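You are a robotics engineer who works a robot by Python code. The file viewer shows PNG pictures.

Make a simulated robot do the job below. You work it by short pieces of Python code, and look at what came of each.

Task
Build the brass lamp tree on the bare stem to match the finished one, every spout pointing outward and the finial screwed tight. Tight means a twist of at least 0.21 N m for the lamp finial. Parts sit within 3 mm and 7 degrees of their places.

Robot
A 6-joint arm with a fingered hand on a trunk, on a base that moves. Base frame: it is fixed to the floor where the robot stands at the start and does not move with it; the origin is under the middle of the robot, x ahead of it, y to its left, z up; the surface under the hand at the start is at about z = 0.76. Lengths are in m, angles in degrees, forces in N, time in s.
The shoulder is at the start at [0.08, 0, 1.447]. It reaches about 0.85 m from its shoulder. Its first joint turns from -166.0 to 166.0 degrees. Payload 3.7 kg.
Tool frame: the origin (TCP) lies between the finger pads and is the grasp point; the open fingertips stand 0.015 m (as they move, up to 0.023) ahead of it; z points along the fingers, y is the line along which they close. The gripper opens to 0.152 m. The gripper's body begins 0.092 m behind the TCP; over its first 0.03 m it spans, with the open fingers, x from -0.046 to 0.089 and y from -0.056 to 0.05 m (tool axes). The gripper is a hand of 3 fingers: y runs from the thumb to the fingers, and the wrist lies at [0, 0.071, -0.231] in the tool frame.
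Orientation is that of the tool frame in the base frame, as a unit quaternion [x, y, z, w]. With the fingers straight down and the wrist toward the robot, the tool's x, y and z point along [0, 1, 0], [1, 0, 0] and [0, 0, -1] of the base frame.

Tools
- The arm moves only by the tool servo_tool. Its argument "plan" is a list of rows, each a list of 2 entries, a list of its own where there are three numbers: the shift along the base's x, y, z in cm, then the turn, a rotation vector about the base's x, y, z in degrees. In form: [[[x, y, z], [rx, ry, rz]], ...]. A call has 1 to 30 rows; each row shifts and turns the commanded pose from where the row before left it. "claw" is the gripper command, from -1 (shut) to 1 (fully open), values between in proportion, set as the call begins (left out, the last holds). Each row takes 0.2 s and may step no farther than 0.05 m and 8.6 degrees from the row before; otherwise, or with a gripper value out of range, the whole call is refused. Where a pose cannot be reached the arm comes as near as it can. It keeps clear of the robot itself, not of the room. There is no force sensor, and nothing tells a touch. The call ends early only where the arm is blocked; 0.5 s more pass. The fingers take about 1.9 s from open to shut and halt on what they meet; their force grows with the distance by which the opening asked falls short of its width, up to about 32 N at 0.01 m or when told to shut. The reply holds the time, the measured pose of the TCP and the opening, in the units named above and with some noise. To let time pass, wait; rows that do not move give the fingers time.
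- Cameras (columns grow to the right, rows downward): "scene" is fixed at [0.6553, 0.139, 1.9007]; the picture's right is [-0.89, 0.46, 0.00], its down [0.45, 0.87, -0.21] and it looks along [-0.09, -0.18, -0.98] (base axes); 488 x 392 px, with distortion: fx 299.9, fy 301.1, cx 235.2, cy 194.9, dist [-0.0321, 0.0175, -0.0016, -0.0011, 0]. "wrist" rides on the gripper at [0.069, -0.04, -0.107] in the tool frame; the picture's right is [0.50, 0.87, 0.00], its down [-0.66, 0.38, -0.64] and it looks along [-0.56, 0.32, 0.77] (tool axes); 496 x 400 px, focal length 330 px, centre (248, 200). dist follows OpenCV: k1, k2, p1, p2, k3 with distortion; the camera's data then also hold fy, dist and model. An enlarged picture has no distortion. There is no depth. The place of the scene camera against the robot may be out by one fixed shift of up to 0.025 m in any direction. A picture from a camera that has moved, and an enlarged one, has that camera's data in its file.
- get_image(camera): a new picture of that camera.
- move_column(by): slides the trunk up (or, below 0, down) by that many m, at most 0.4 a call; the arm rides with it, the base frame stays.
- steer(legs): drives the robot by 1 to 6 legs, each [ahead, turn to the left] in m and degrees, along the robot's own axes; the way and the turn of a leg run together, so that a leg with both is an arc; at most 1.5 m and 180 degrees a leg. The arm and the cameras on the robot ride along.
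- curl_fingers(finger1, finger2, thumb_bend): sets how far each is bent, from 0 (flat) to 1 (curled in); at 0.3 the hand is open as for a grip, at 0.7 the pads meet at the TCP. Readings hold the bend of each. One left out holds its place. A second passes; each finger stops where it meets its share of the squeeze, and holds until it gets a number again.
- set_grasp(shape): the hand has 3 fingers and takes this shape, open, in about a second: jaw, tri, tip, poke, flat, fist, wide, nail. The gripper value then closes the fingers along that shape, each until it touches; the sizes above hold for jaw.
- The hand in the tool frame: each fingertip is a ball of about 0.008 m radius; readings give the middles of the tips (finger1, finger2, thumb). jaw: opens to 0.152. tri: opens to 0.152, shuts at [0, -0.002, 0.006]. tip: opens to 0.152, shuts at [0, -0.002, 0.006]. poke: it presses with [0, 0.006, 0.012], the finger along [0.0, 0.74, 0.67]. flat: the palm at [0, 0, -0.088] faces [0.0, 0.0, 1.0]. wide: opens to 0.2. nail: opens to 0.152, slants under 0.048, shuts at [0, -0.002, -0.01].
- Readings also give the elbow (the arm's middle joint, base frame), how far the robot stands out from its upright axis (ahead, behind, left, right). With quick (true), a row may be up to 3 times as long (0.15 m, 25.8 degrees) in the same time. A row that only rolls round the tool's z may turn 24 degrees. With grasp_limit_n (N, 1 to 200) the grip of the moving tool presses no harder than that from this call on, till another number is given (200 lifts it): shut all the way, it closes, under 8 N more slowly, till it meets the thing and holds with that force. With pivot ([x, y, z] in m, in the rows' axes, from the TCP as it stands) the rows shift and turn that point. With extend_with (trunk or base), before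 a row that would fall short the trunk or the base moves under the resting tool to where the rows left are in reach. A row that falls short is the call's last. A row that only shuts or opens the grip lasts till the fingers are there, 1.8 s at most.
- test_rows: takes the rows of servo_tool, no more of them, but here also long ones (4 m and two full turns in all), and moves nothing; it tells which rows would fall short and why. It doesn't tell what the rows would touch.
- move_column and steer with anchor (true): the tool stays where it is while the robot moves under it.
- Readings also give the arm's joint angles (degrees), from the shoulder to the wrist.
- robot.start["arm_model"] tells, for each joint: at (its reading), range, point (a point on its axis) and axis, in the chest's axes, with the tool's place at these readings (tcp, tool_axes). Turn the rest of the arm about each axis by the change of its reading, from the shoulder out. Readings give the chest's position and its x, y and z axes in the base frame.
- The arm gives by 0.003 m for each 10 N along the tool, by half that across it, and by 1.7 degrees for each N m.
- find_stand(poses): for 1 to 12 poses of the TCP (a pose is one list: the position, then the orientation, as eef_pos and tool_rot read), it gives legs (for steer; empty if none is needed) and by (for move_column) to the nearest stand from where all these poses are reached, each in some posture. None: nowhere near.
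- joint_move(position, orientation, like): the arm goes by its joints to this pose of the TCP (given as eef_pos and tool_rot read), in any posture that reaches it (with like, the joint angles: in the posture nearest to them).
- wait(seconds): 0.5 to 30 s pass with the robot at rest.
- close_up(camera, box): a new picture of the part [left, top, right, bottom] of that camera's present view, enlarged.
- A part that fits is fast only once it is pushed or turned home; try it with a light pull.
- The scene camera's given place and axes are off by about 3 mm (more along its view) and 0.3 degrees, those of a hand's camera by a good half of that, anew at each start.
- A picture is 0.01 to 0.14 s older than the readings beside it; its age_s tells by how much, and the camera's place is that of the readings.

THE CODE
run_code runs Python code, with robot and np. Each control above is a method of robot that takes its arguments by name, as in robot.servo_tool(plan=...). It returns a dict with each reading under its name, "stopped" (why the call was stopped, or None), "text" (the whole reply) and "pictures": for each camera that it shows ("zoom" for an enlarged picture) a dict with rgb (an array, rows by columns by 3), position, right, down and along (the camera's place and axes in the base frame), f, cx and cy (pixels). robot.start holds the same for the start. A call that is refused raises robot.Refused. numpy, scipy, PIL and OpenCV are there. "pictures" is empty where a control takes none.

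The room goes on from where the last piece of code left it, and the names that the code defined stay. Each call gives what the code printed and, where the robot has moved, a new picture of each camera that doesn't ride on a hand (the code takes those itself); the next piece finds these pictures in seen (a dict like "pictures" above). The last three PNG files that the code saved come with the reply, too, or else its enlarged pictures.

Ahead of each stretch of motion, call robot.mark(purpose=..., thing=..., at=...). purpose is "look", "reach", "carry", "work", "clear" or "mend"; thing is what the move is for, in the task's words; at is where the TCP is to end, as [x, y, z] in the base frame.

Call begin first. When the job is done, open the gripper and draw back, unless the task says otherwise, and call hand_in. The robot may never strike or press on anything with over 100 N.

Request:
begin()

```text
The code runs in /workdir/runs/start0.
clock: 0.0
eef_pos: [0.5155, -0.1469, 0.9225]
tool_rot: [0.707, 0.707, 0.0, 0.0]
width: 0.1522
shape: jaw
bend: [0.3, 0.3, 0.3]
fingertips: [[0.0731, 0.0418, 0.0064], [-0.073, 0.0422, 0.006], [-0.0002, -0.0841, 0.0059]]
joint angles: [16.1, 48.5, 0.0, 28.2, -11.4, -115.2, -17.4]
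elbow: [0.3485, -0.0778, 1.2456]
trunk travel left (down, up): [-0.808, 0.032]
robot x, y, heading: [0.0019, 0.0027, -0.1]
stands out: [0.643, 0.268, 0.304, 0.304]
chest position: [-0.0002, 0.0007, 1.4483]
chest axes: [[1.0, 0.0, 0.0], [0.0, 1.0, 0.0001], [0.0, -0.0001, 1.0]]
at 0 s; pictures: scene
```

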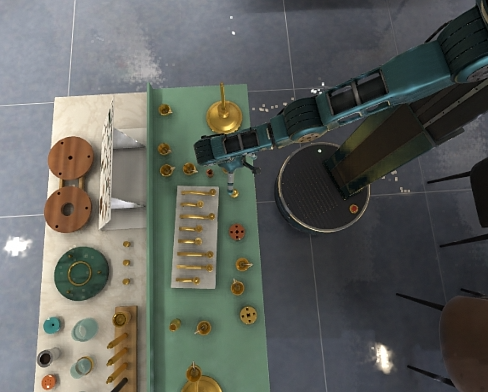

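```python
print(robot.start.keys())
print(robot.start['text'] if 'text' in robot.start else '')
print(robot.start['arm_model'])
from PIL import Image
def save(p,name,scale=1):
    im=Image.fromarray(p['rgb'])
    if scale!=1: im=im.resize((int(im.width*scale),int(im.height*scale)),Image.LANCZOS)
    im.save(name)
r=robot.get_image(camera='scene'); S0=r['pictures']['scene']
print({k:v for k,v in S0.items() if k!='rgb'})
save(S0,'s0.png',2.5)
r=robot.get_image(camera='wrist'); W0=r['pictures']['wrist']
print({k:v for k,v in W0.items() if k!='rgb'})
save(W0,'w0.png',2)
r=robot.close_up(camera='scene',box=[140,70,280,210]); Z=r['pictures']['zoom']
print({k:v for k,v in Z.items() if k!='rgb'},Z['rgb'].shape)
save(Z,'z0.png',1)
```

```text
dict_keys(['stopped', 'text', 'clock', 'eef_pos', 'tool_rot', 'width', 'shape', 'bend', 'fingertips', 'joint angles', 'elbow', 'trunk travel left (down, up)', 'robot x, y, heading', 'stands out', 'chest position', 'chest axes', 'pictures', 'arm_model'])
clock: 0.0
eef_pos: [0.5155, -0.1469, 0.9225]
tool_rot: [0.707, 0.707, 0.0, 0.0]
width: 0.1522
shape: jaw
bend: [0.3, 0.3, 0.3]
fingertips: [[0.0731, 0.0418, 0.0064], [-0.073, 0.0422, 0.006], [-0.0002, -0.0841, 0.0059]]
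joint angles: [16.1, 48.5, 0.0, 28.2, -11.4, -115.2, -17.4]
elbow: [0.3485, -0.0778, 1.2456]
trunk travel left (down, up): [-0.808, 0.032]
robot x, y, heading: [0.0019, 0.0027, -0.1]
stands out: [0.643, 0.268, 0.304, 0.304]
chest position: [-0.0002, 0.0007, 1.4483]
chest axes: [[1.0, 0.0, 0.0], [0.0, 1.0, 0.0001], [0.0, -0.0001, 1.0]]
{'at': [16.13, 48.53, 0.0, 28.21, -11.38, -115.17, -17.38], 'range': [[-164.0, 164.0], [-66.0, 124.0], [0.0, 0.0], [2.0, 147.0], [-164.0, 164.0], [-115.0, 55.0], [-172.0, 172.0]], 'point': [[0.0799, 0.0001, 0.0983], [0.0799, 0.0001, 0.0001], [0.1536, -0.0212, -0.0677], [0.3479, -0.0774, -0.1997], [0.4185, -0.0978, -0.253], [0.5849, -0.146, -0.2938], [0.5399, -0.146, -0.3474]], 'axis': [[0.0, -0.0001, -1.0], [-0.2778, -0.9606, 0.0], [0.0, 0.0, 0.0], [-0.2778, -0.9606, 0.0], [0.935, -0.2704, -0.2293], [-0.2289, -0.9543, 0.192], [-0.6427, 0.0, -0.7661]], 'slides': [False, False, False, False, False, False, False], 'tcp': [0.5142, -0.146, -0.5244], 'tool_axes': [[0.0, 1.0, -0.0001], [1.0, 0.0, 0.0001], [0.0001, -0.0001, -1.0]]}
{'position': array([0.6553, 0.139 , 1.9007]), 'right': array([-0.8897,  0.4565,  0.    ]), 'down': array([ 0.4468,  0.8708, -0.2051]), 'along': array([-0.0936, -0.1825, -0.9787]), 'f': 299.9, 'cx': 235.2, 'cy': 194.9, 'fy': 301.1, 'dist': array([-0.0321,  0.0175, -0.0016, -0.0011,  0.    ]), 'model': 'radial', 'age_s': 0.104}
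{'position': array([ 0.4738, -0.0758,  1.0304]), 'right': array([ 0.8666,  0.499 , -0.    ]), 'down': array([ 0.3819, -0.6632,  0.6436]), 'along': array([ 0.3211, -0.5578, -0.7654]), 'f': 329.9, 'cx': 248.0, 'cy': 200.0, 'age_s': 0.043}
{'position': array([0.6553, 0.139 , 1.9007]), 'right': array([-0.8897,  0.4565,  0.    ]), 'down': array([ 0.4468,  0.8708, -0.2051]), 'along': array([-0.0936, -0.1825, -0.9787]), 'f': 838.8, 'cx': 314.7, 'cy': 349.4, 'age_s': 0.104} (392, 488, 3)
at 0 s; pictures: s0.png, w0.png, z0.png
```

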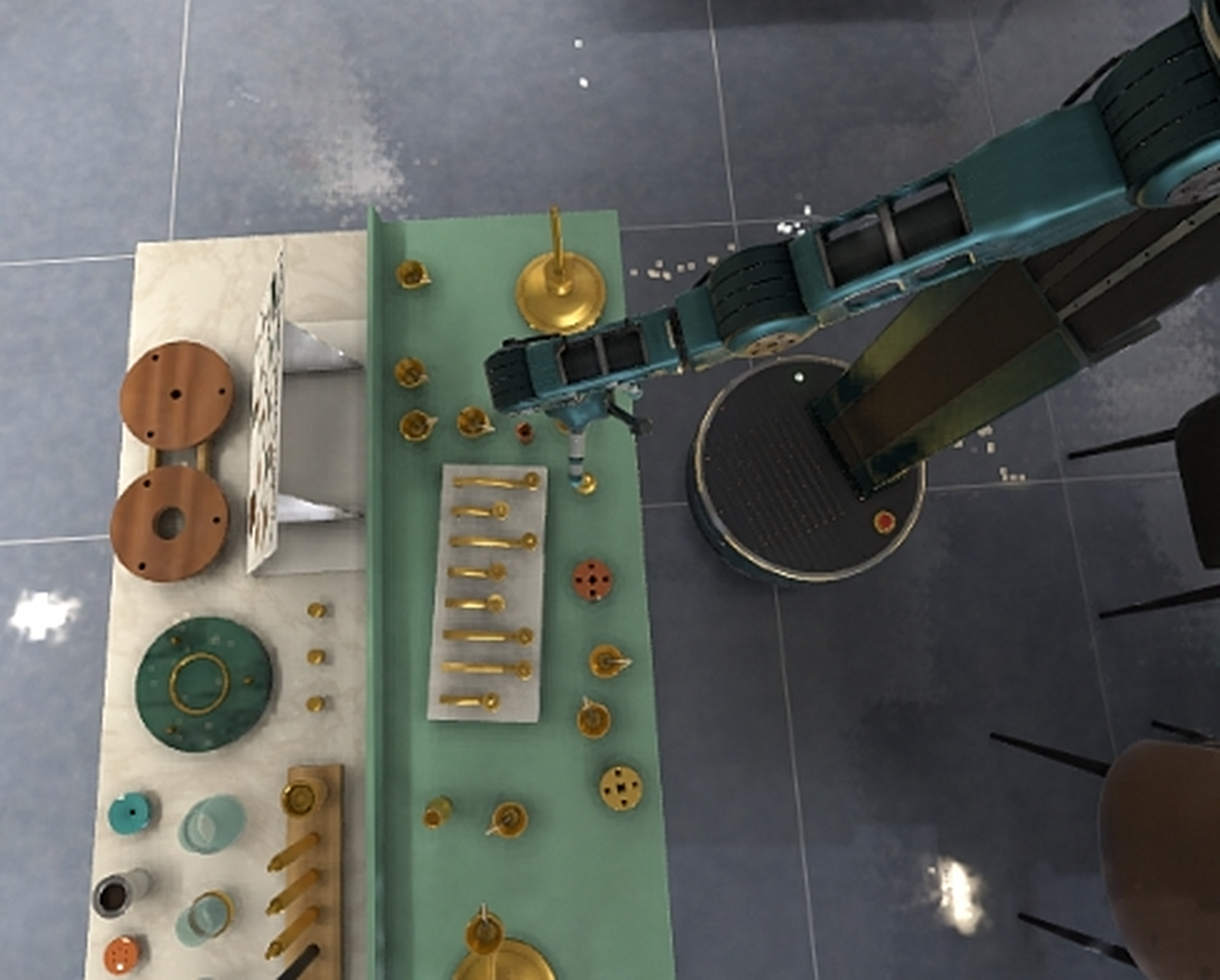

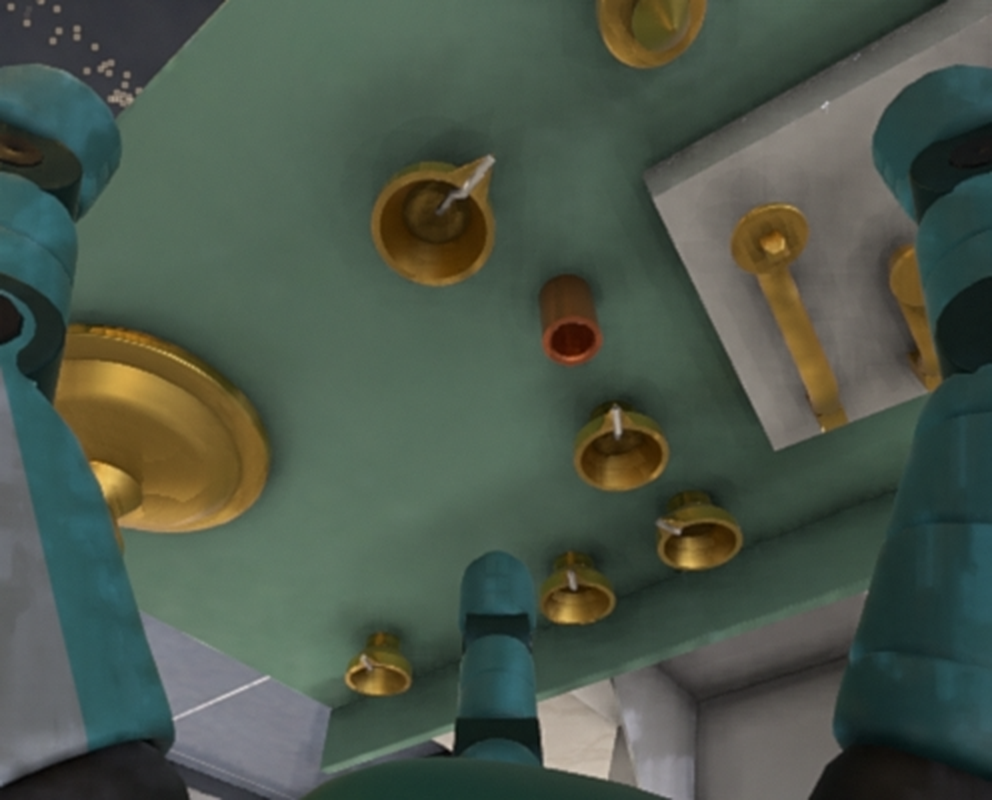

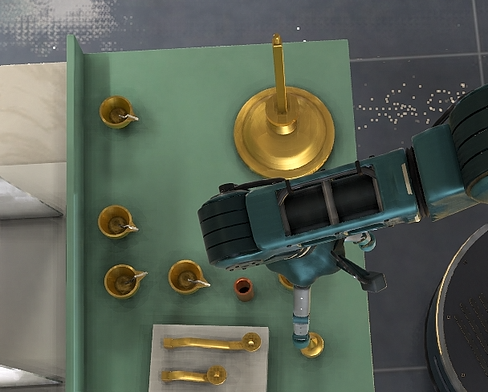

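```python
def zoom(box,name,cam='scene',scale=2):
    r=robot.close_up(camera=cam,box=box); Z=r['pictures']['zoom']; save(Z,name,scale); return Z
Za=zoom([165,175,245,240],'za.png')
Zb=zoom([165,230,245,295],'zb.png')
Zc=zoom([160,305,270,392],'zc.png')
```

```text
at 0 s; pictures: za.png, zb.png, zc.png
```

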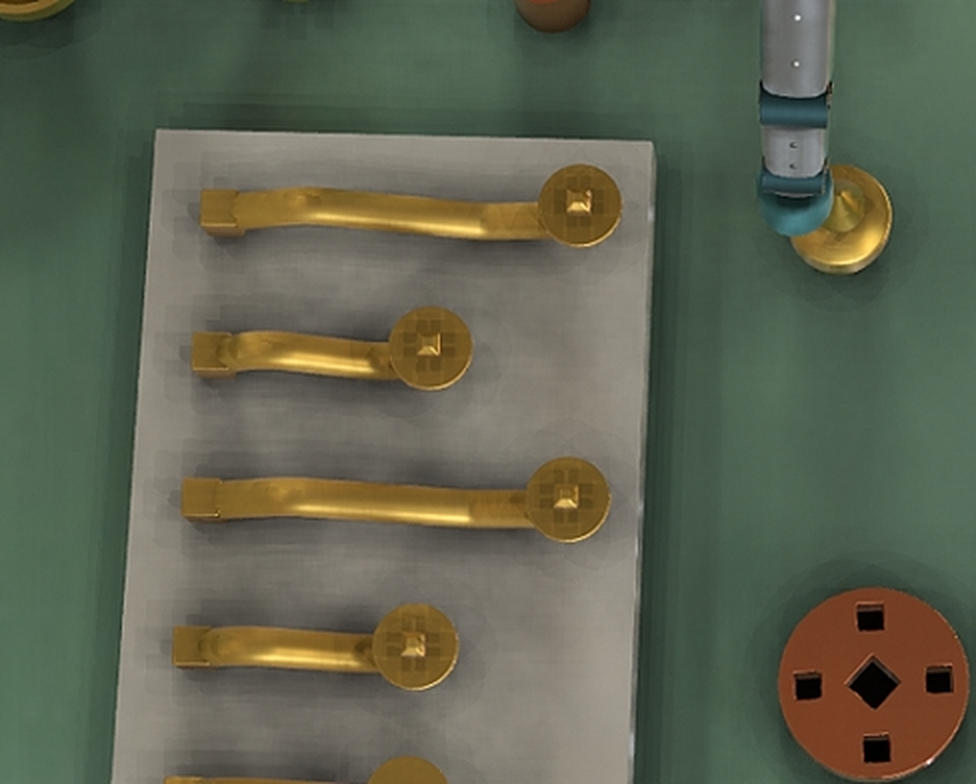

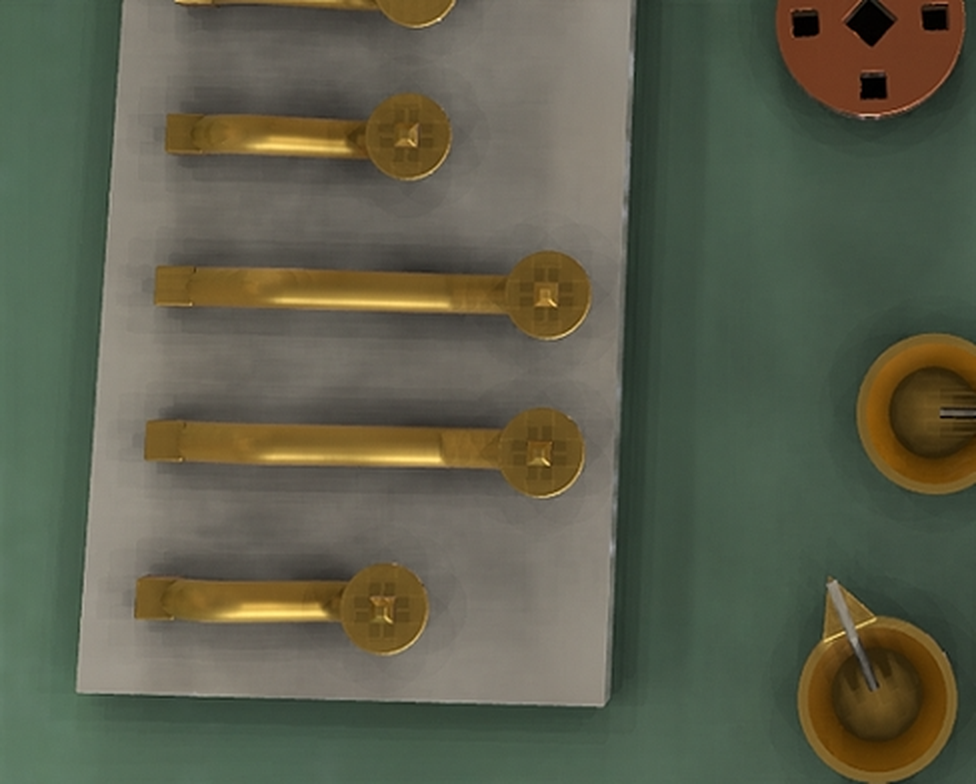

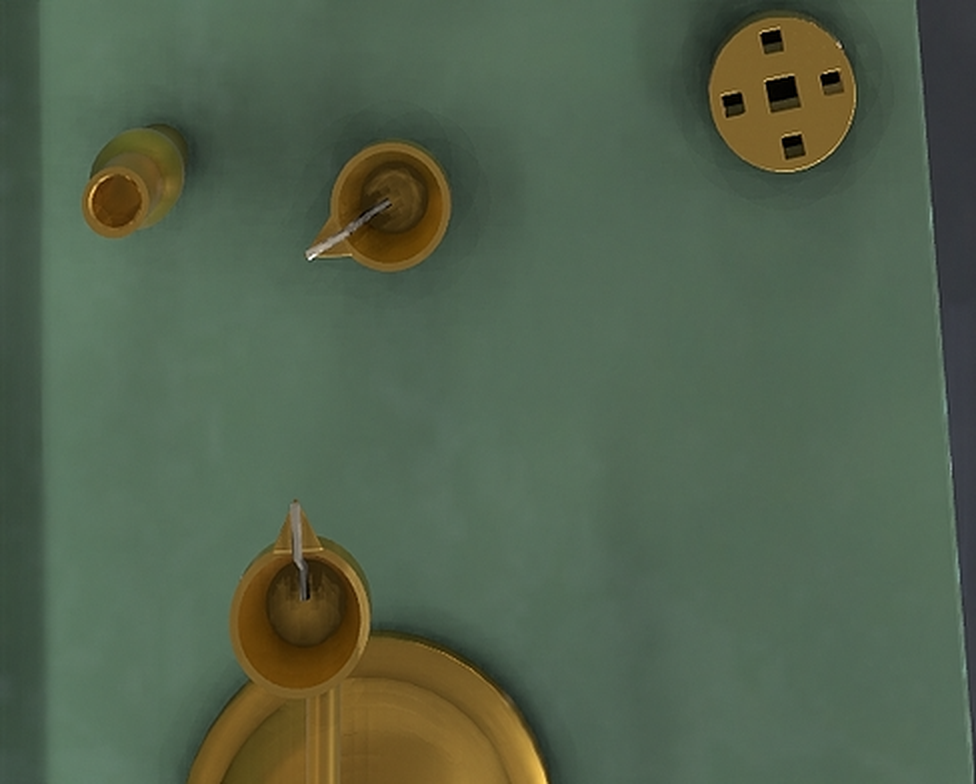

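```python
Zd=zoom([185,75,265,140],'zd.png')
Ze=zoom([205,215,285,280],'ze.png')
Zf=zoom([60,90,180,240],'zf.png')
```

```text
at 0 s; pictures: zd.png, ze.png, zf.png
```

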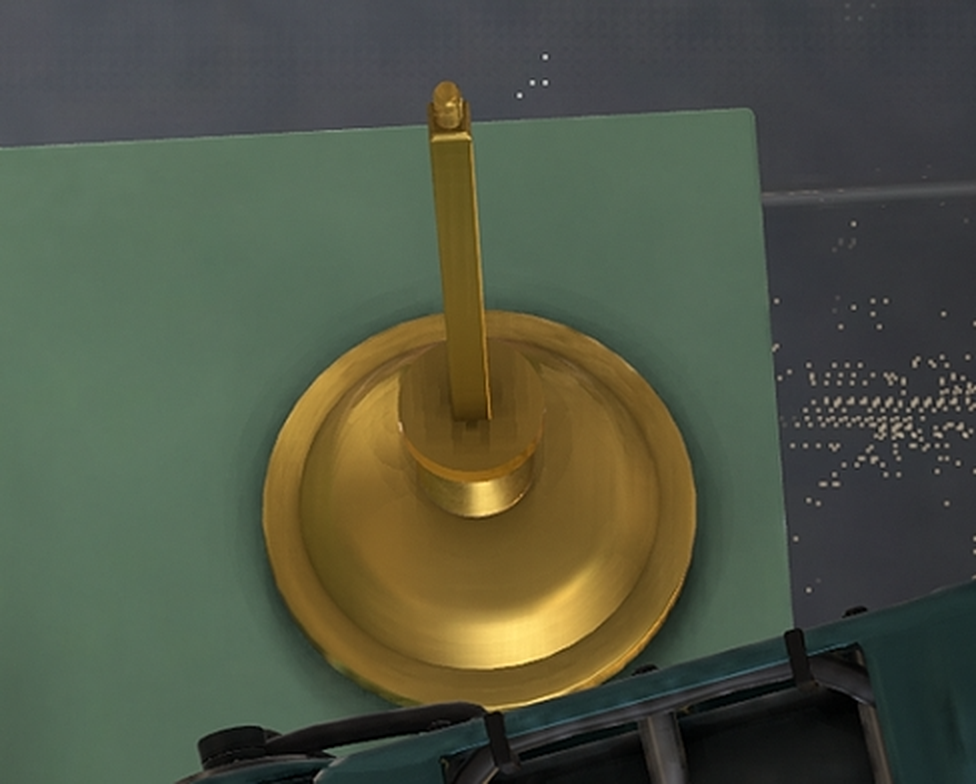

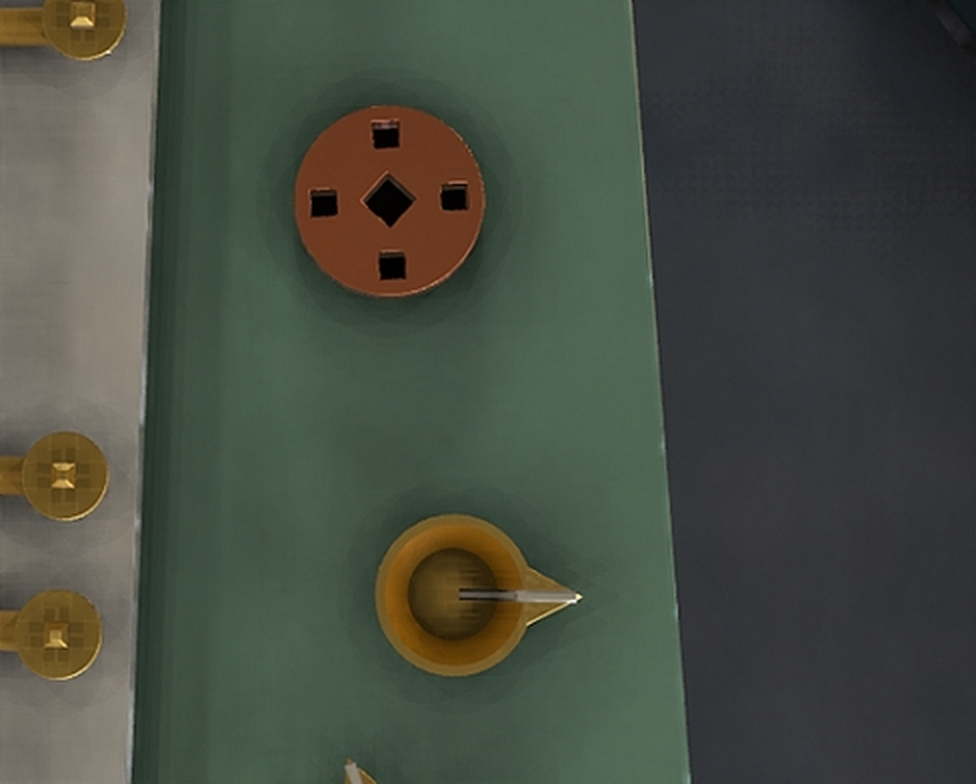

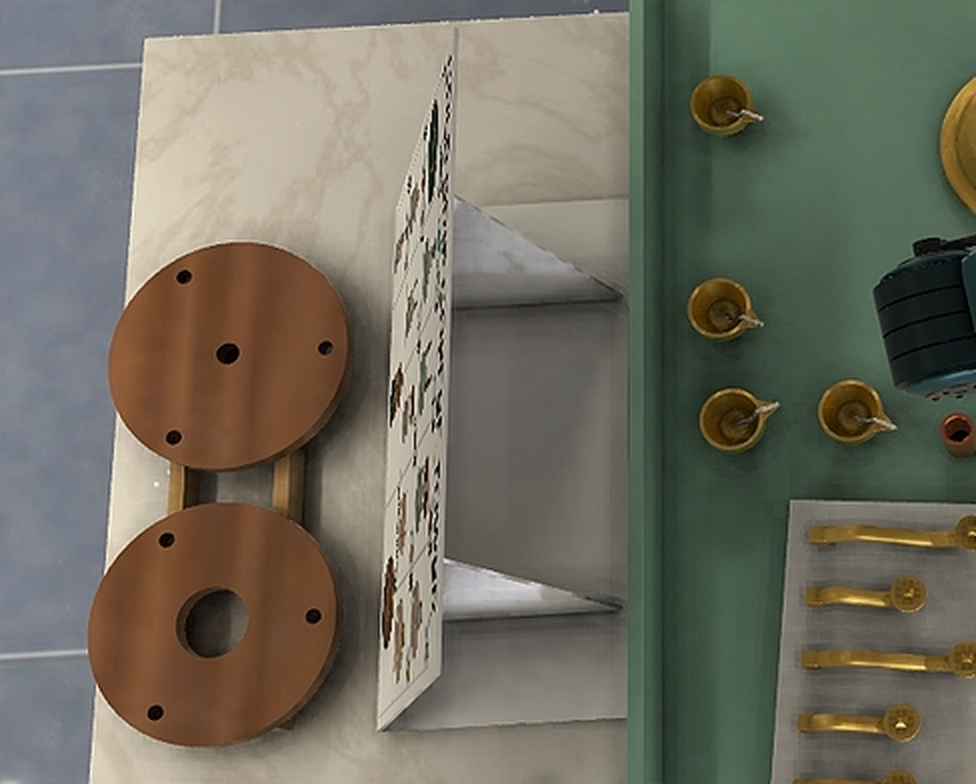

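```python
import cv2
from scipy.spatial.transform import Rotation as Rot
np.set_printoptions(precision=4,suppress=True,linewidth=160)
def camR(p):
    R=np.stack([p['right'],p['down'],p['along']],1).astype(float)
    u,s,vt=np.linalg.svd(R); return u@vt
def ray(p,uv):
    u,v=uv
    if 'dist' in p and p['dist'] is not None:
        K=np.array([[p['f'],0,p['cx']],[0,p.get('fy',p['f']),p['cy']],[0,0,1.]])
        x,y=cv2.undistortPoints(np.array([[[u,v]]],float),K,np.array(p['dist'],float))[0,0]
    else:
        x,y=(u-p['cx'])/p['f'],(v-p['cy'])/p.get('fy',p['f'])
    d=camR(p)@np.array([x,y,1.]); return np.array(p['position'],float),d/np.linalg.norm(d)
def onz(p,uv,z):
    o,d=ray(p,uv); return o+d*(z-o[2])/d[2]
def proj(p,X):
    X=np.atleast_2d(X); c=(X-np.array(p['position']))@camR(p)
    if 'dist' in p and p['dist'] is not None:
        K=np.array([[p['f'],0,p['cx']],[0,p.get('fy',p['f']),p['cy']],[0,0,1.]])
        return cv2.projectPoints(c,np.zeros(3),np.zeros(3),K,np.array(p['dist'],float))[0][:,0]
    return np.stack([p['f']*c[:,0]/c[:,2]+p['cx'],p.get('fy',p['f'])*c[:,1]/c[:,2]+p['cy']],1)
def tri(obs):
    A=np.zeros((3,3));b=np.zeros(3)
    for p,uv in obs:
        o,d=ray(p,uv);M=np.eye(3)-np.outer(d,d);A+=M;b+=M@o
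    X=np.linalg.solve(A,b)
    res=[np.linalg.norm((np.eye(3)-np.outer(ray(p,uv)[1],ray(p,uv)[1]))@(X-ray(p,uv)[0])) for p,uv in obs]
    return X,np.array(res)
pts={'stembase':(561,291),'hubC':(592,580),'hubB':(620,788),'finial':(586,484),'tubeC':(525,433),'spacerB':(440,808),
'cup1':(411,275),'cup2':(410,373),'cup3':(416,426),'cup4':(473,423),'cup6':(606,662),'cup7':(593,720),'cup8':(510,820),
'refbase':(503,990),'corner1':(616,211),'corner2':(378,222),'edge':(675,975),'tray1':(443,465),'tray2':(548,467),'tray3':(428,719),'tray4':(539,722),'robot':(810,470)}
for k,v in pts.items(): print(k,onz(S0,np.array(v)/2.5,0.77))
print(tri([(S0,np.array((525,433))/2.5),(W0,np.array((573,341))/2)]))
print(tri([(S0,np.array((473,423))/2.5),(W0,np.array((621,455))/2)]))
print(tri([(S0,np.array((411,275))/2.5),(W0,np.array((379,677))/2)]))
print(tri([(S0,np.array((616,211))/2.5),(W0,np.array((379,677))/2)]))
```

```text
stembase [ 0.4375 -0.3818  0.77  ]
hubC [0.6066 0.0572 0.77  ]
hubB [0.7062 0.3388 0.77  ]
finial [ 0.5476 -0.0778  0.77  ]
tubeC [ 0.5954 -0.1936  0.77  ]
spacerB [0.9468 0.246  0.77  ]
cup1 [ 0.6438 -0.5198  0.77  ]
cup2 [ 0.7149 -0.366   0.77  ]
cup3 [ 0.7426 -0.2819  0.77  ]
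cup4 [ 0.6609 -0.2455  0.77  ]
cup6 [0.6431 0.1734 0.77  ]
cup7 [0.6977 0.2378 0.77  ]
cup8 [0.865  0.3057 0.77  ]
refbase [0.9698 0.4985 0.77  ]
corner1 [ 0.2905 -0.4689  0.77  ]
corner2 [ 0.6534 -0.6328  0.77  ]
edge [0.7518 0.5897 0.77  ]
tray1 [ 0.7313 -0.2057  0.77  ]
tray2 [ 0.5877 -0.1285  0.77  ]
tray3 [0.9106 0.1273 0.77  ]
tray4 [0.7687 0.2045 0.77  ]
robot [0.2279 0.0615 0.77  ]
(array([ 0.5924, -0.1982,  0.7842]), array([0.0091, 0.0091]))
(array([ 0.6572, -0.2493,  0.7807]), array([0.008, 0.008]))
(array([ 0.6368, -0.5116,  0.7928]), array([0.0084, 0.0084]))
(array([ 0.4526, -0.263 ,  1.0076]), array([0.0997, 0.0997]))
at 0 s; pictures: none, as the robot has not moved
```

```python
AM=robot.start['arm_model']
q_at=np.array(AM['at']); PT=np.array(AM['point']); AX=np.array(AM['axis']); RNG=np.array(AM['range'])
TCP0=np.array(AM['tcp']); TR0=np.array(AM['tool_axes']).T
u_,s_,vt_=np.linalg.svd(TR0); TR0=u_@vt_
def fk(q,full=False):
    R=np.eye(3);t=np.zeros(3);P=[];A=[]
    for i in range(7):
        n=np.linalg.norm(AX[i])
        P.append(R@PT[i]+t);A.append(R@AX[i]/max(n,1e-9))
        if n<1e-6: continue
        Ri=Rot.from_rotvec(AX[i]/n*np.radians(q[i]-q_at[i])).as_matrix()
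        t=R@(PT[i]-Ri@PT[i])+t; R=R@Ri
    if full: return R@TCP0+t,R@TR0,np.array(P),np.array(A)
    return R@TCP0+t,R@TR0
for q in ([0,0,0,0,0,0,0],[0,30,0,0,0,0,0],[0,0,0,30,0,0,0],[0,0,0,0,0,-30,0]):
    p,R,P,A=fk(q,True);print(q,'\n',p,'\n',R,'\n',P,'\n',A)
```

```text
[0, 0, 0, 0, 0, 0, 0] 
 [ 0.174   0.     -0.8251] 
 [[ 0.      0.766   0.6428]
 [ 1.      0.     -0.0001]
 [-0.0001  0.6428 -0.766 ]] 
 [[ 0.0799  0.0001  0.0983]
 [ 0.0799  0.0001  0.0001]
 [ 0.0799  0.0001 -0.1023]
 [ 0.1149  0.0001 -0.3413]
 [ 0.0799  0.0001 -0.425 ]
 [ 0.0799  0.     -0.603 ]
 [ 0.0799  0.     -0.673 ]] 
 [[ 0.     -0.0001 -1.    ]
 [ 0.     -1.      0.    ]
 [ 0.      0.      0.    ]
 [ 0.     -1.      0.    ]
 [ 0.     -0.     -1.    ]
 [-0.     -1.      0.    ]
 [ 0.0001 -0.     -1.    ]]
[0, 30, 0, 0, 0, 0, 0] 
 [ 0.574   0.     -0.6675] 
 [[ 0.0001  0.342   0.9397]
 [ 1.      0.     -0.0001]
 [-0.0001  0.9397 -0.342 ]] 
 [[ 0.0799  0.0001  0.0983]
 [ 0.0799  0.0001  0.0001]
 [ 0.1311  0.0001 -0.0886]
 [ 0.2809  0.0001 -0.278 ]
 [ 0.2925  0.0001 -0.3681]
 [ 0.3814  0.     -0.5222]
 [ 0.4164  0.     -0.5828]] 
 [[ 0.     -0.0001 -1.    ]
 [ 0.     -1.      0.    ]
 [ 0.      0.      0.    ]
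 [ 0.     -1.      0.    ]
 [ 0.5    -0.     -0.866 ]
 [-0.     -1.     -0.    ]
 [ 0.5001 -0.     -0.866 ]]
[0, 0, 0, 30, 0, 0, 0] 
 [ 0.408   0.     -0.7307] 
 [[ 0.0001  0.342   0.9397]
 [ 1.      0.     -0.0001]
 [-0.0001  0.9397 -0.342 ]] 
 [[ 0.0799  0.0001  0.0983]
 [ 0.0799  0.0001  0.0001]
 [ 0.0799  0.0001 -0.1023]
 [ 0.1149  0.0001 -0.3413]
 [ 0.1265  0.0001 -0.4313]
 [ 0.2155  0.     -0.5854]
 [ 0.2504  0.     -0.6461]] 
 [[ 0.     -0.0001 -1.    ]
 [ 0.     -1.      0.    ]
 [ 0.      0.      0.    ]
 [ 0.     -1.      0.    ]
 [ 0.5    -0.     -0.866 ]
 [-0.     -1.     -0.    ]
 [ 0.5001 -0.     -0.866 ]]
[0, 0, 0, 0, 0, -30, 0] 
 [ 0.0503  0.     -0.8424] 
 [[-0.      0.9848  0.1737]
 [ 1.      0.     -0.0001]
 [-0.0001  0.1737 -0.9848]] 
 [[ 0.0799  0.0001  0.0983]
 [ 0.0799  0.0001  0.0001]
 [ 0.0799  0.0001 -0.1023]
 [ 0.1149  0.0001 -0.3413]
 [ 0.0799  0.0001 -0.425 ]
 [ 0.0799  0.     -0.603 ]
 [ 0.0449  0.     -0.6636]] 
 [[ 0.     -0.0001 -1.    ]
 [ 0.     -1.      0.    ]
 [ 0.      0.      0.    ]
 [ 0.     -1.      0.    ]
 [ 0.     -0.     -1.    ]
 [-0.     -1.      0.    ]
 [-0.4999 -0.     -0.8661]]
at 0 s; pictures: none, as the robot has not moved
```

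```python
rs=[robot.get_image(camera='wrist') for i in range(12)]
print(rs[0].keys()); print(rs[0]['text'])
P=np.array([r['pictures']['wrist']['position'] for r in rs]);print(P.mean(0),P.std(0))
A=np.array([r['pictures']['wrist']['along'] for r in rs]);print(A.mean(0),A.std(0))
if 'eef_pos' in rs[0]:
    P=np.array([r['eef_pos'] for r in rs]);print(P.mean(0),P.std(0))
Wa=zoom([355,90,480,225],'wa.png','wrist')
Wb=zoom([175,65,315,190],'wb.png','wrist')
Wc=zoom([270,180,390,315],'wc.png','wrist')
for nm,uv in dict(base=(479,512),collar=(471,410),sqtop=(450,120),top=(446,92)).items():
    o,d=ray(Zd,np.array(uv)/2)
    if nm=='base': B=onz(Zd,np.array(uv)/2,0.77);print(B)
    t=np.dot(B[:2]-o[:2],d[:2])/np.dot(d[:2],d[:2]);print(nm,o+t*d)
```

```text
dict_keys(['stopped', 'text', 'taken', 'pictures'])
taken
[ 0.4738 -0.0758  1.0304] [0. 0. 0.]
[ 0.3211 -0.5578 -0.7654] [0. 0. 0.]
[ 0.44   -0.3781  0.77  ]
base [ 0.44   -0.3781  0.77  ]
collar [ 0.44   -0.3781  0.8412]
sqtop [ 0.4396 -0.3779  1.0054]
top [ 0.4401 -0.3781  1.0189]
at 0 s; pictures: wa.png, wb.png, wc.png
```

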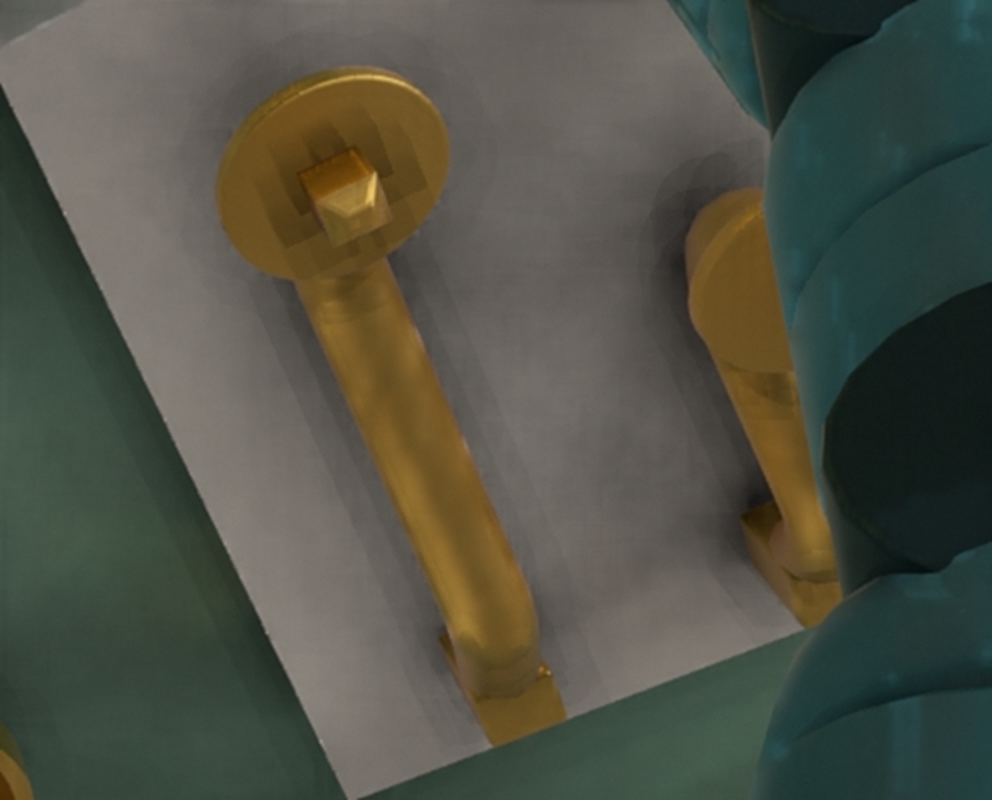

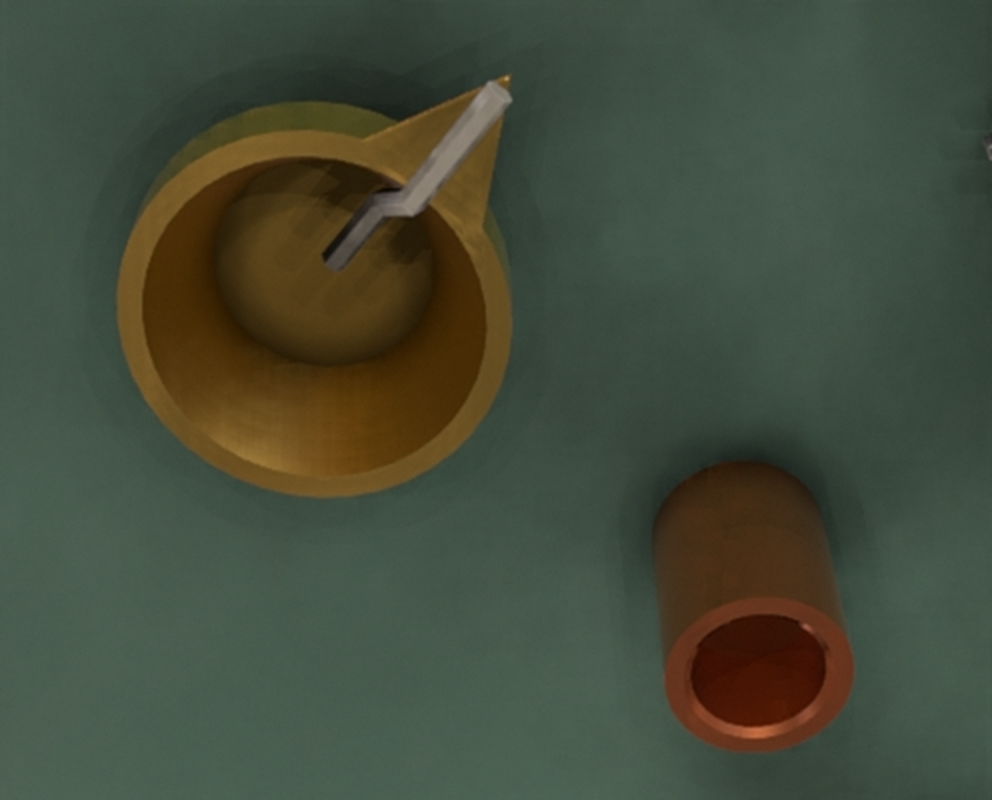

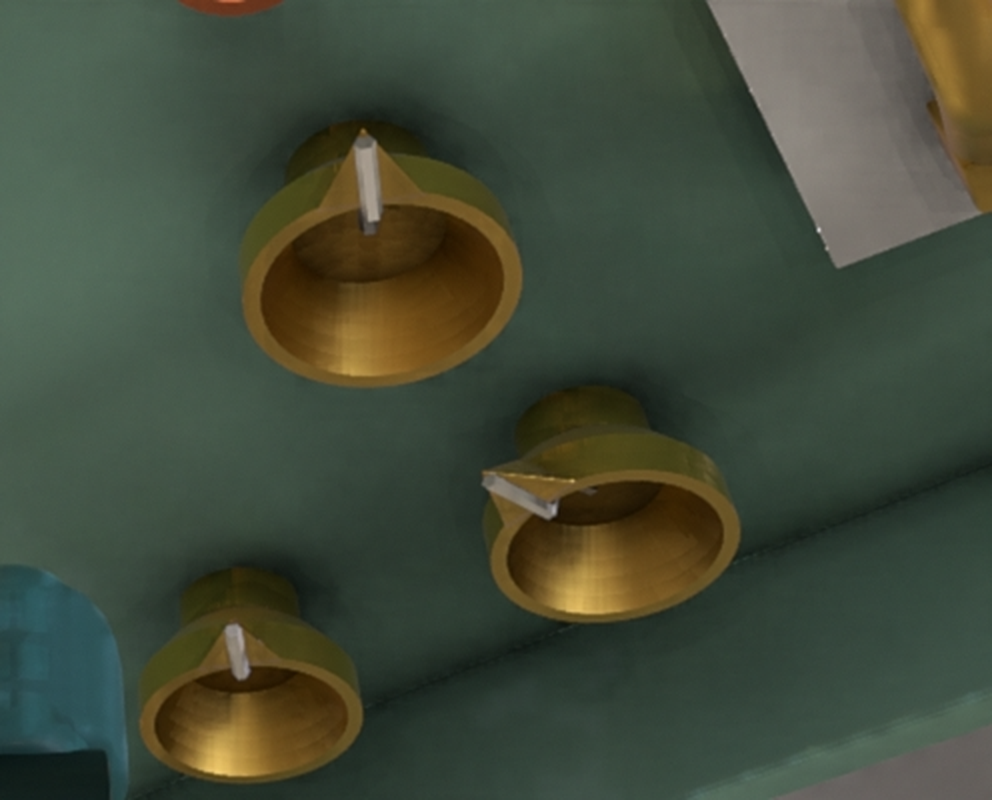

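```python
Zg=zoom([150,135,230,200],'zg.png')
Zh=zoom([140,75,220,140],'zh.png')
Wd=zoom([120,270,240,400],'wd.png','wrist')
for Z in (Za,Zg,Wd): print({k:v for k,v in Z.items() if k!='rgb'})
```

```text
{'position': array([0.6553, 0.139 , 1.9007]), 'right': array([-0.8897,  0.4565,  0.    ]), 'down': array([ 0.4468,  0.8708, -0.2051]), 'along': array([-0.0936, -0.1825, -0.9787]), 'f': 1811.2, 'cx': 426.6, 'cy': 119.5, 'age_s': 0.104}
{'position': array([0.6553, 0.139 , 1.9007]), 'right': array([-0.8897,  0.4565,  0.    ]), 'down': array([ 0.4468,  0.8708, -0.2051]), 'along': array([-0.0936, -0.1825, -0.9787]), 'f': 1811.2, 'cx': 517.3, 'cy': 360.7, 'age_s': 0.104}
{'position': array([ 0.4738, -0.0758,  1.0304]), 'right': array([ 0.8666,  0.499 , -0.    ]), 'down': array([ 0.3819, -0.6632,  0.6436]), 'along': array([ 0.3211, -0.5578, -0.7654]), 'f': 1015.0, 'cx': 457.2, 'cy': -215.4, 'age_s': 0.043}
at 0 s; pictures: zg.png, zh.png, wd.png
```

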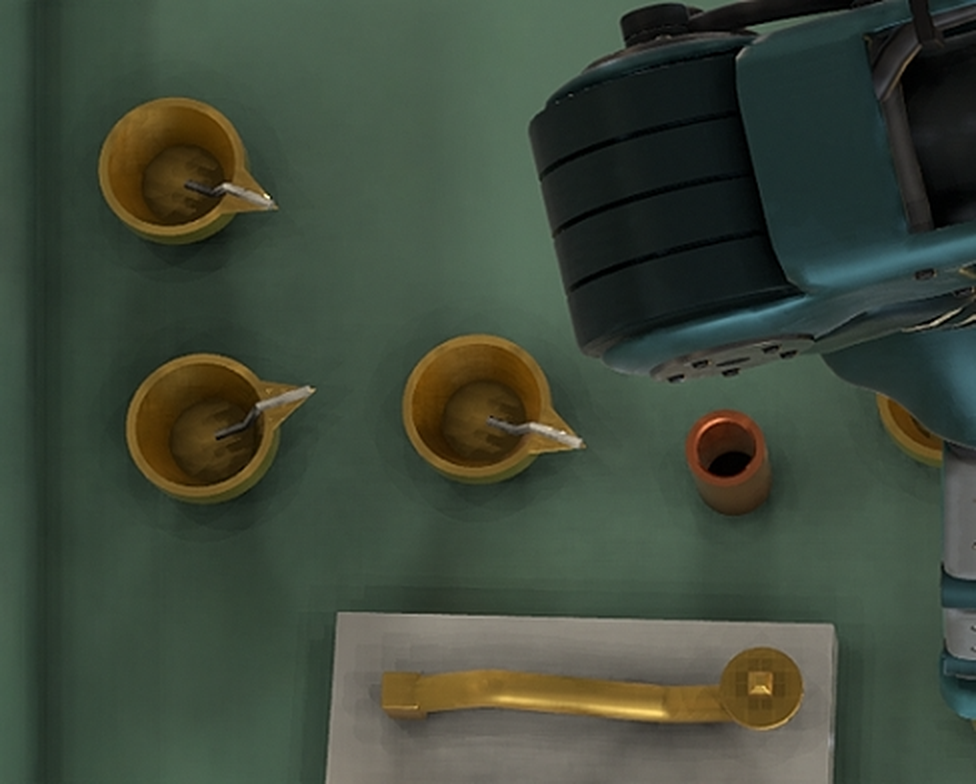

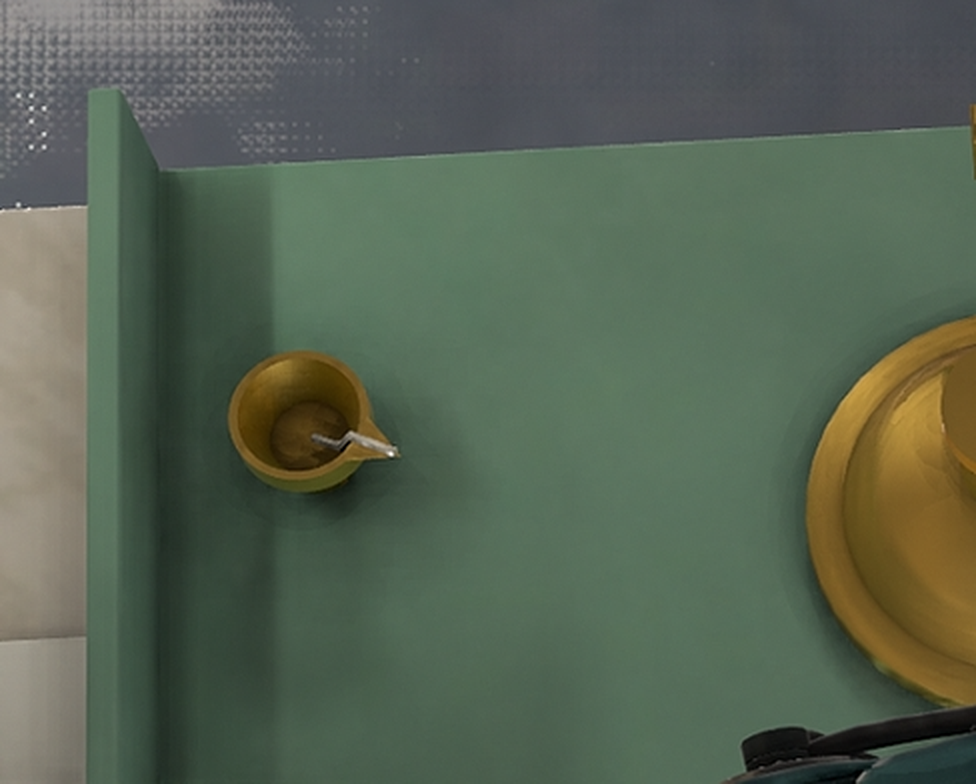

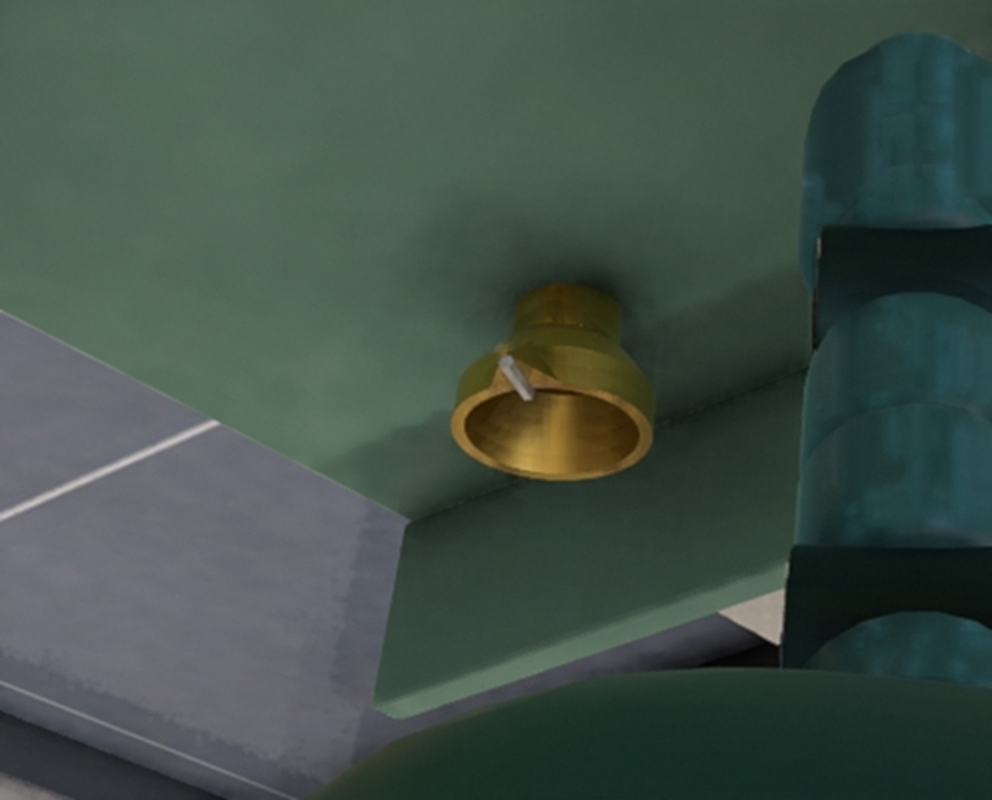

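```python
from scipy.optimize import least_squares
def h(uv): return (np.array(uv,float)+0.5)/2-0.5
corr=[((Za,h((581,200))),(Wa,h((352,197)))),
((Za,h((156,130))),(Wc,h((838,266)))),
((Za,h((653,142))),(W0,h((655,196)))),
((Zg,h((726,448))),(Wb,h((759,675)))),
((Zg,h((585,445))),(Wc,h((363,128)))),
((Zg,h((316,389))),(Wc,h((483,471)))),
((Zg,h((278,208))),(Wc,h((234,620)))),
((Zh,h((160,170))),(Wd,h((408,523)))),
((Zh,h((121,90))),(Wd,h((374,707)))),
((Zh,h((298,414))),(Wd,h((553,430))))]
def scn(p,sh,rv=np.zeros(3)):
    q=dict(p);q['position']=np.array(p['position'])+sh
    R=Rot.from_rotvec(rv).as_matrix()
    for k in ('right','down','along'): q[k]=R@np.array(p[k])
    return q
tip=np.array([0.514,-0.1453,0.9239])+np.array([0.0418,0.0731,-0.0064])
def f(x):
    res=[]
    for (a,ua),(b,ub) in corr:
        o1,d1=ray(scn(a,x[:3],x[3:]),ua);o2,d2=ray(b,ub);n=np.cross(d1,d2);n/=np.linalg.norm(n)
        res.append(n@(o1-o2)/0.0007)
    res+=list((proj(scn(Za,x[:3],x[3:]),tip)[0]-h((797,200)))/4)
    res+=list(x[:3]/0.015)+list(x[3:]/0.004)
    return np.array(res)
s=least_squares(f,np.zeros(6));print(s.x,s.fun)
SH,SRV=s.x[:3],s.x[3:]
for (a,ua),(b,ub) in corr: print(tri([(scn(a,SH,SRV),ua),(b,ub)]))
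```

```text
[-0.0136 -0.0084  0.0029  0.0002  0.0014  0.0032] [ 0.6313 -0.2865  0.4108 -0.9188  0.2063 -0.1051  0.0951 -0.0041  0.5903 -0.2774 -0.3904 -0.5921 -0.9053 -0.5592  0.1907  0.0424  0.3384  0.8032]
(array([ 0.6064, -0.1184,  0.8282]), array([0.0002, 0.0002]))
(array([ 0.7149, -0.209 ,  0.7892]), array([0.0001, 0.0001]))
(array([ 0.5765, -0.134 ,  0.7892]), array([0.0001, 0.0001]))
(array([ 0.5822, -0.1989,  0.7999]), array([0.0003, 0.0003]))
(array([ 0.6216, -0.2211,  0.7952]), array([0.0001, 0.0001]))
(array([ 0.6899, -0.2764,  0.7962]), array([0., 0.]))
(array([ 0.6755, -0.3369,  0.7966]), array([0., 0.]))
(array([ 0.6353, -0.6409,  0.7671]), array([0., 0.]))
(array([ 0.6355, -0.6413,  0.815 ]), array([0.0002, 0.0002]))
(array([ 0.6306, -0.5184,  0.7954]), array([0.0001, 0.0001]))
at 0 s; pictures: none, as the robot has not moved
```

```python
def SC(p): return scn(p,SH,SRV)
Zi=zoom([215,270,295,335],'zi.png')
ZT=0.763
parts={
'stem':onz(SC(Zd),h((479,512)),ZT+0.005),
'stemtop':onz(SC(Zd),h((446,92)),1.02),
'corner':onz(SC(Zd),h((752,108)),ZT),
'edge2':onz(SC(Zc),h((972,760)),ZT),
'hubC':onz(SC(Ze),h((389,200)),ZT+0.02),
'hubB':onz(SC(Zc),h((783,93)),ZT+0.02),
'spB':onz(SC(Zc),h((114,202)),ZT+0.075),
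'spBfoot':onz(SC(Zc),h((156,156)),ZT),
'tube':onz(SC(Zg),h((726,448)),0.80),
'finial':onz(SC(Za),h((842,220)),ZT+0.005),
'cup1':onz(SC(Zh),h((298,414)),0.796),
'cup2':onz(SC(Zg),h((172,166)),0.796),
'cup3':onz(SC(Zg),h((200,425)),0.796),
'cup4':onz(SC(Zg),h((477,407)),0.796),
'cup5':onz(Wb,h((315,313)),0.796),
'cup6':onz(SC(Ze),h((454,595)),0.796),
'cup7':onz(SC(Zb),h((877,697)),0.796),
'cup8':onz(SC(Zc),h((390,206)),0.796),
'ref':onz(SC(S0),np.array((503,990))/2.5,ZT+0.005)}
e=parts['edge2']-parts['corner'];e/=np.linalg.norm(e);EV=e[:2];EU=np.array([EV[1],-EV[0]]);print(EU,np.degrees(np.arctan2(EU[1],EU[0])))
for k,v in parts.items(): print(k,v,'u,v',round(v[:2]@EU,3),round(v[:2]@EV,3))
armpx=[(Za,(220,210),(581,200)),(Za,(211,352),(430,346)),(Za,(201,498),(567,498)),(Za,(191,646),(414,645)),
(Zb,(184,134),(407,135)),(Zb,(174,286),(546,295)),(Zb,(163,441),(541,454)),(Zb,(153,599),(382,611))]
ARM0=[]
for Z,a,b in armpx:
    A=onz(SC(Z),h(a),0.802);B=onz(SC(Z),h(b),0.828);d=B-A;ARM0.append((A,B))
    print(A,B,np.hypot(*d[:2]).round(4),np.degrees(np.arctan2(d[1],d[0])).round(1),'u,v',round(A[:2]@EU,3),round(A[:2]@EV,3))
```

```text
[ 0.9168 -0.3994] -23.541069608690357
stem [ 0.4257 -0.3895  0.768 ] u,v 0.546 -0.187
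stemtop [ 0.4265 -0.3884  1.02  ] u,v 0.546 -0.186
corner [ 0.2712 -0.4852  0.763 ] u,v 0.442 -0.337
edge2 [0.7369 0.5838 0.763 ] u,v 0.442 0.83
hubC [0.5914 0.0485 0.783 ] u,v 0.523 0.281
hubB [0.6886 0.3294 0.783 ] u,v 0.5 0.577
spB [0.9303 0.239  0.838 ] u,v 0.757 0.591
spBfoot [0.9281 0.2385 0.763 ] u,v 0.756 0.589
tube [ 0.5823 -0.1985  0.8   ] u,v 0.613 0.051
finial [ 0.5327 -0.0887  0.768 ] u,v 0.524 0.131
cup1 [ 0.6307 -0.5179  0.796 ] u,v 0.785 -0.223
cup2 [ 0.7    -0.3657  0.796 ] u,v 0.788 -0.056
cup3 [ 0.7277 -0.2823  0.796 ] u,v 0.78 0.032
cup4 [ 0.6468 -0.2478  0.796 ] u,v 0.692 0.031
cup5 [ 0.5087 -0.1843  0.796 ] u,v 0.54 0.034
cup6 [0.6282 0.1631 0.796 ] u,v 0.511 0.4
cup7 [0.6811 0.2277 0.796 ] u,v 0.533 0.481
cup8 [0.8454 0.294  0.796 ] u,v 0.658 0.607
ref [0.9548 0.4927 0.768 ] u,v 0.679 0.833
[ 0.707  -0.1727  0.802 ] [ 0.6064 -0.1186  0.828 ] 0.1143 151.7 u,v 0.717 0.124
[ 0.7284 -0.1333  0.802 ] [ 0.6668 -0.0988  0.828 ] 0.0706 150.8 u,v 0.721 0.169
[ 0.7502 -0.0935  0.802 ] [ 0.6502 -0.0386  0.828 ] 0.1141 151.2 u,v 0.725 0.214
[ 0.772  -0.0538  0.802 ] [ 0.7099 -0.0198  0.828 ] 0.0708 151.3 u,v 0.729 0.259
[ 0.7937 -0.014   0.802 ] [0.7314 0.0196 0.828 ] 0.0708 151.6 u,v 0.733 0.304
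[0.8154 0.0257 0.802 ] [0.7151 0.0801 0.828 ] 0.1141 151.5 u,v 0.737 0.349
[0.8373 0.0654 0.802 ] [0.7362 0.1202 0.828 ] 0.1149 151.5 u,v 0.741 0.394
[0.8589 0.1054 0.802 ] [0.7964 0.139  0.828 ] 0.071 151.8 u,v 0.745 0.44
at 0 s; pictures: zi.png
```

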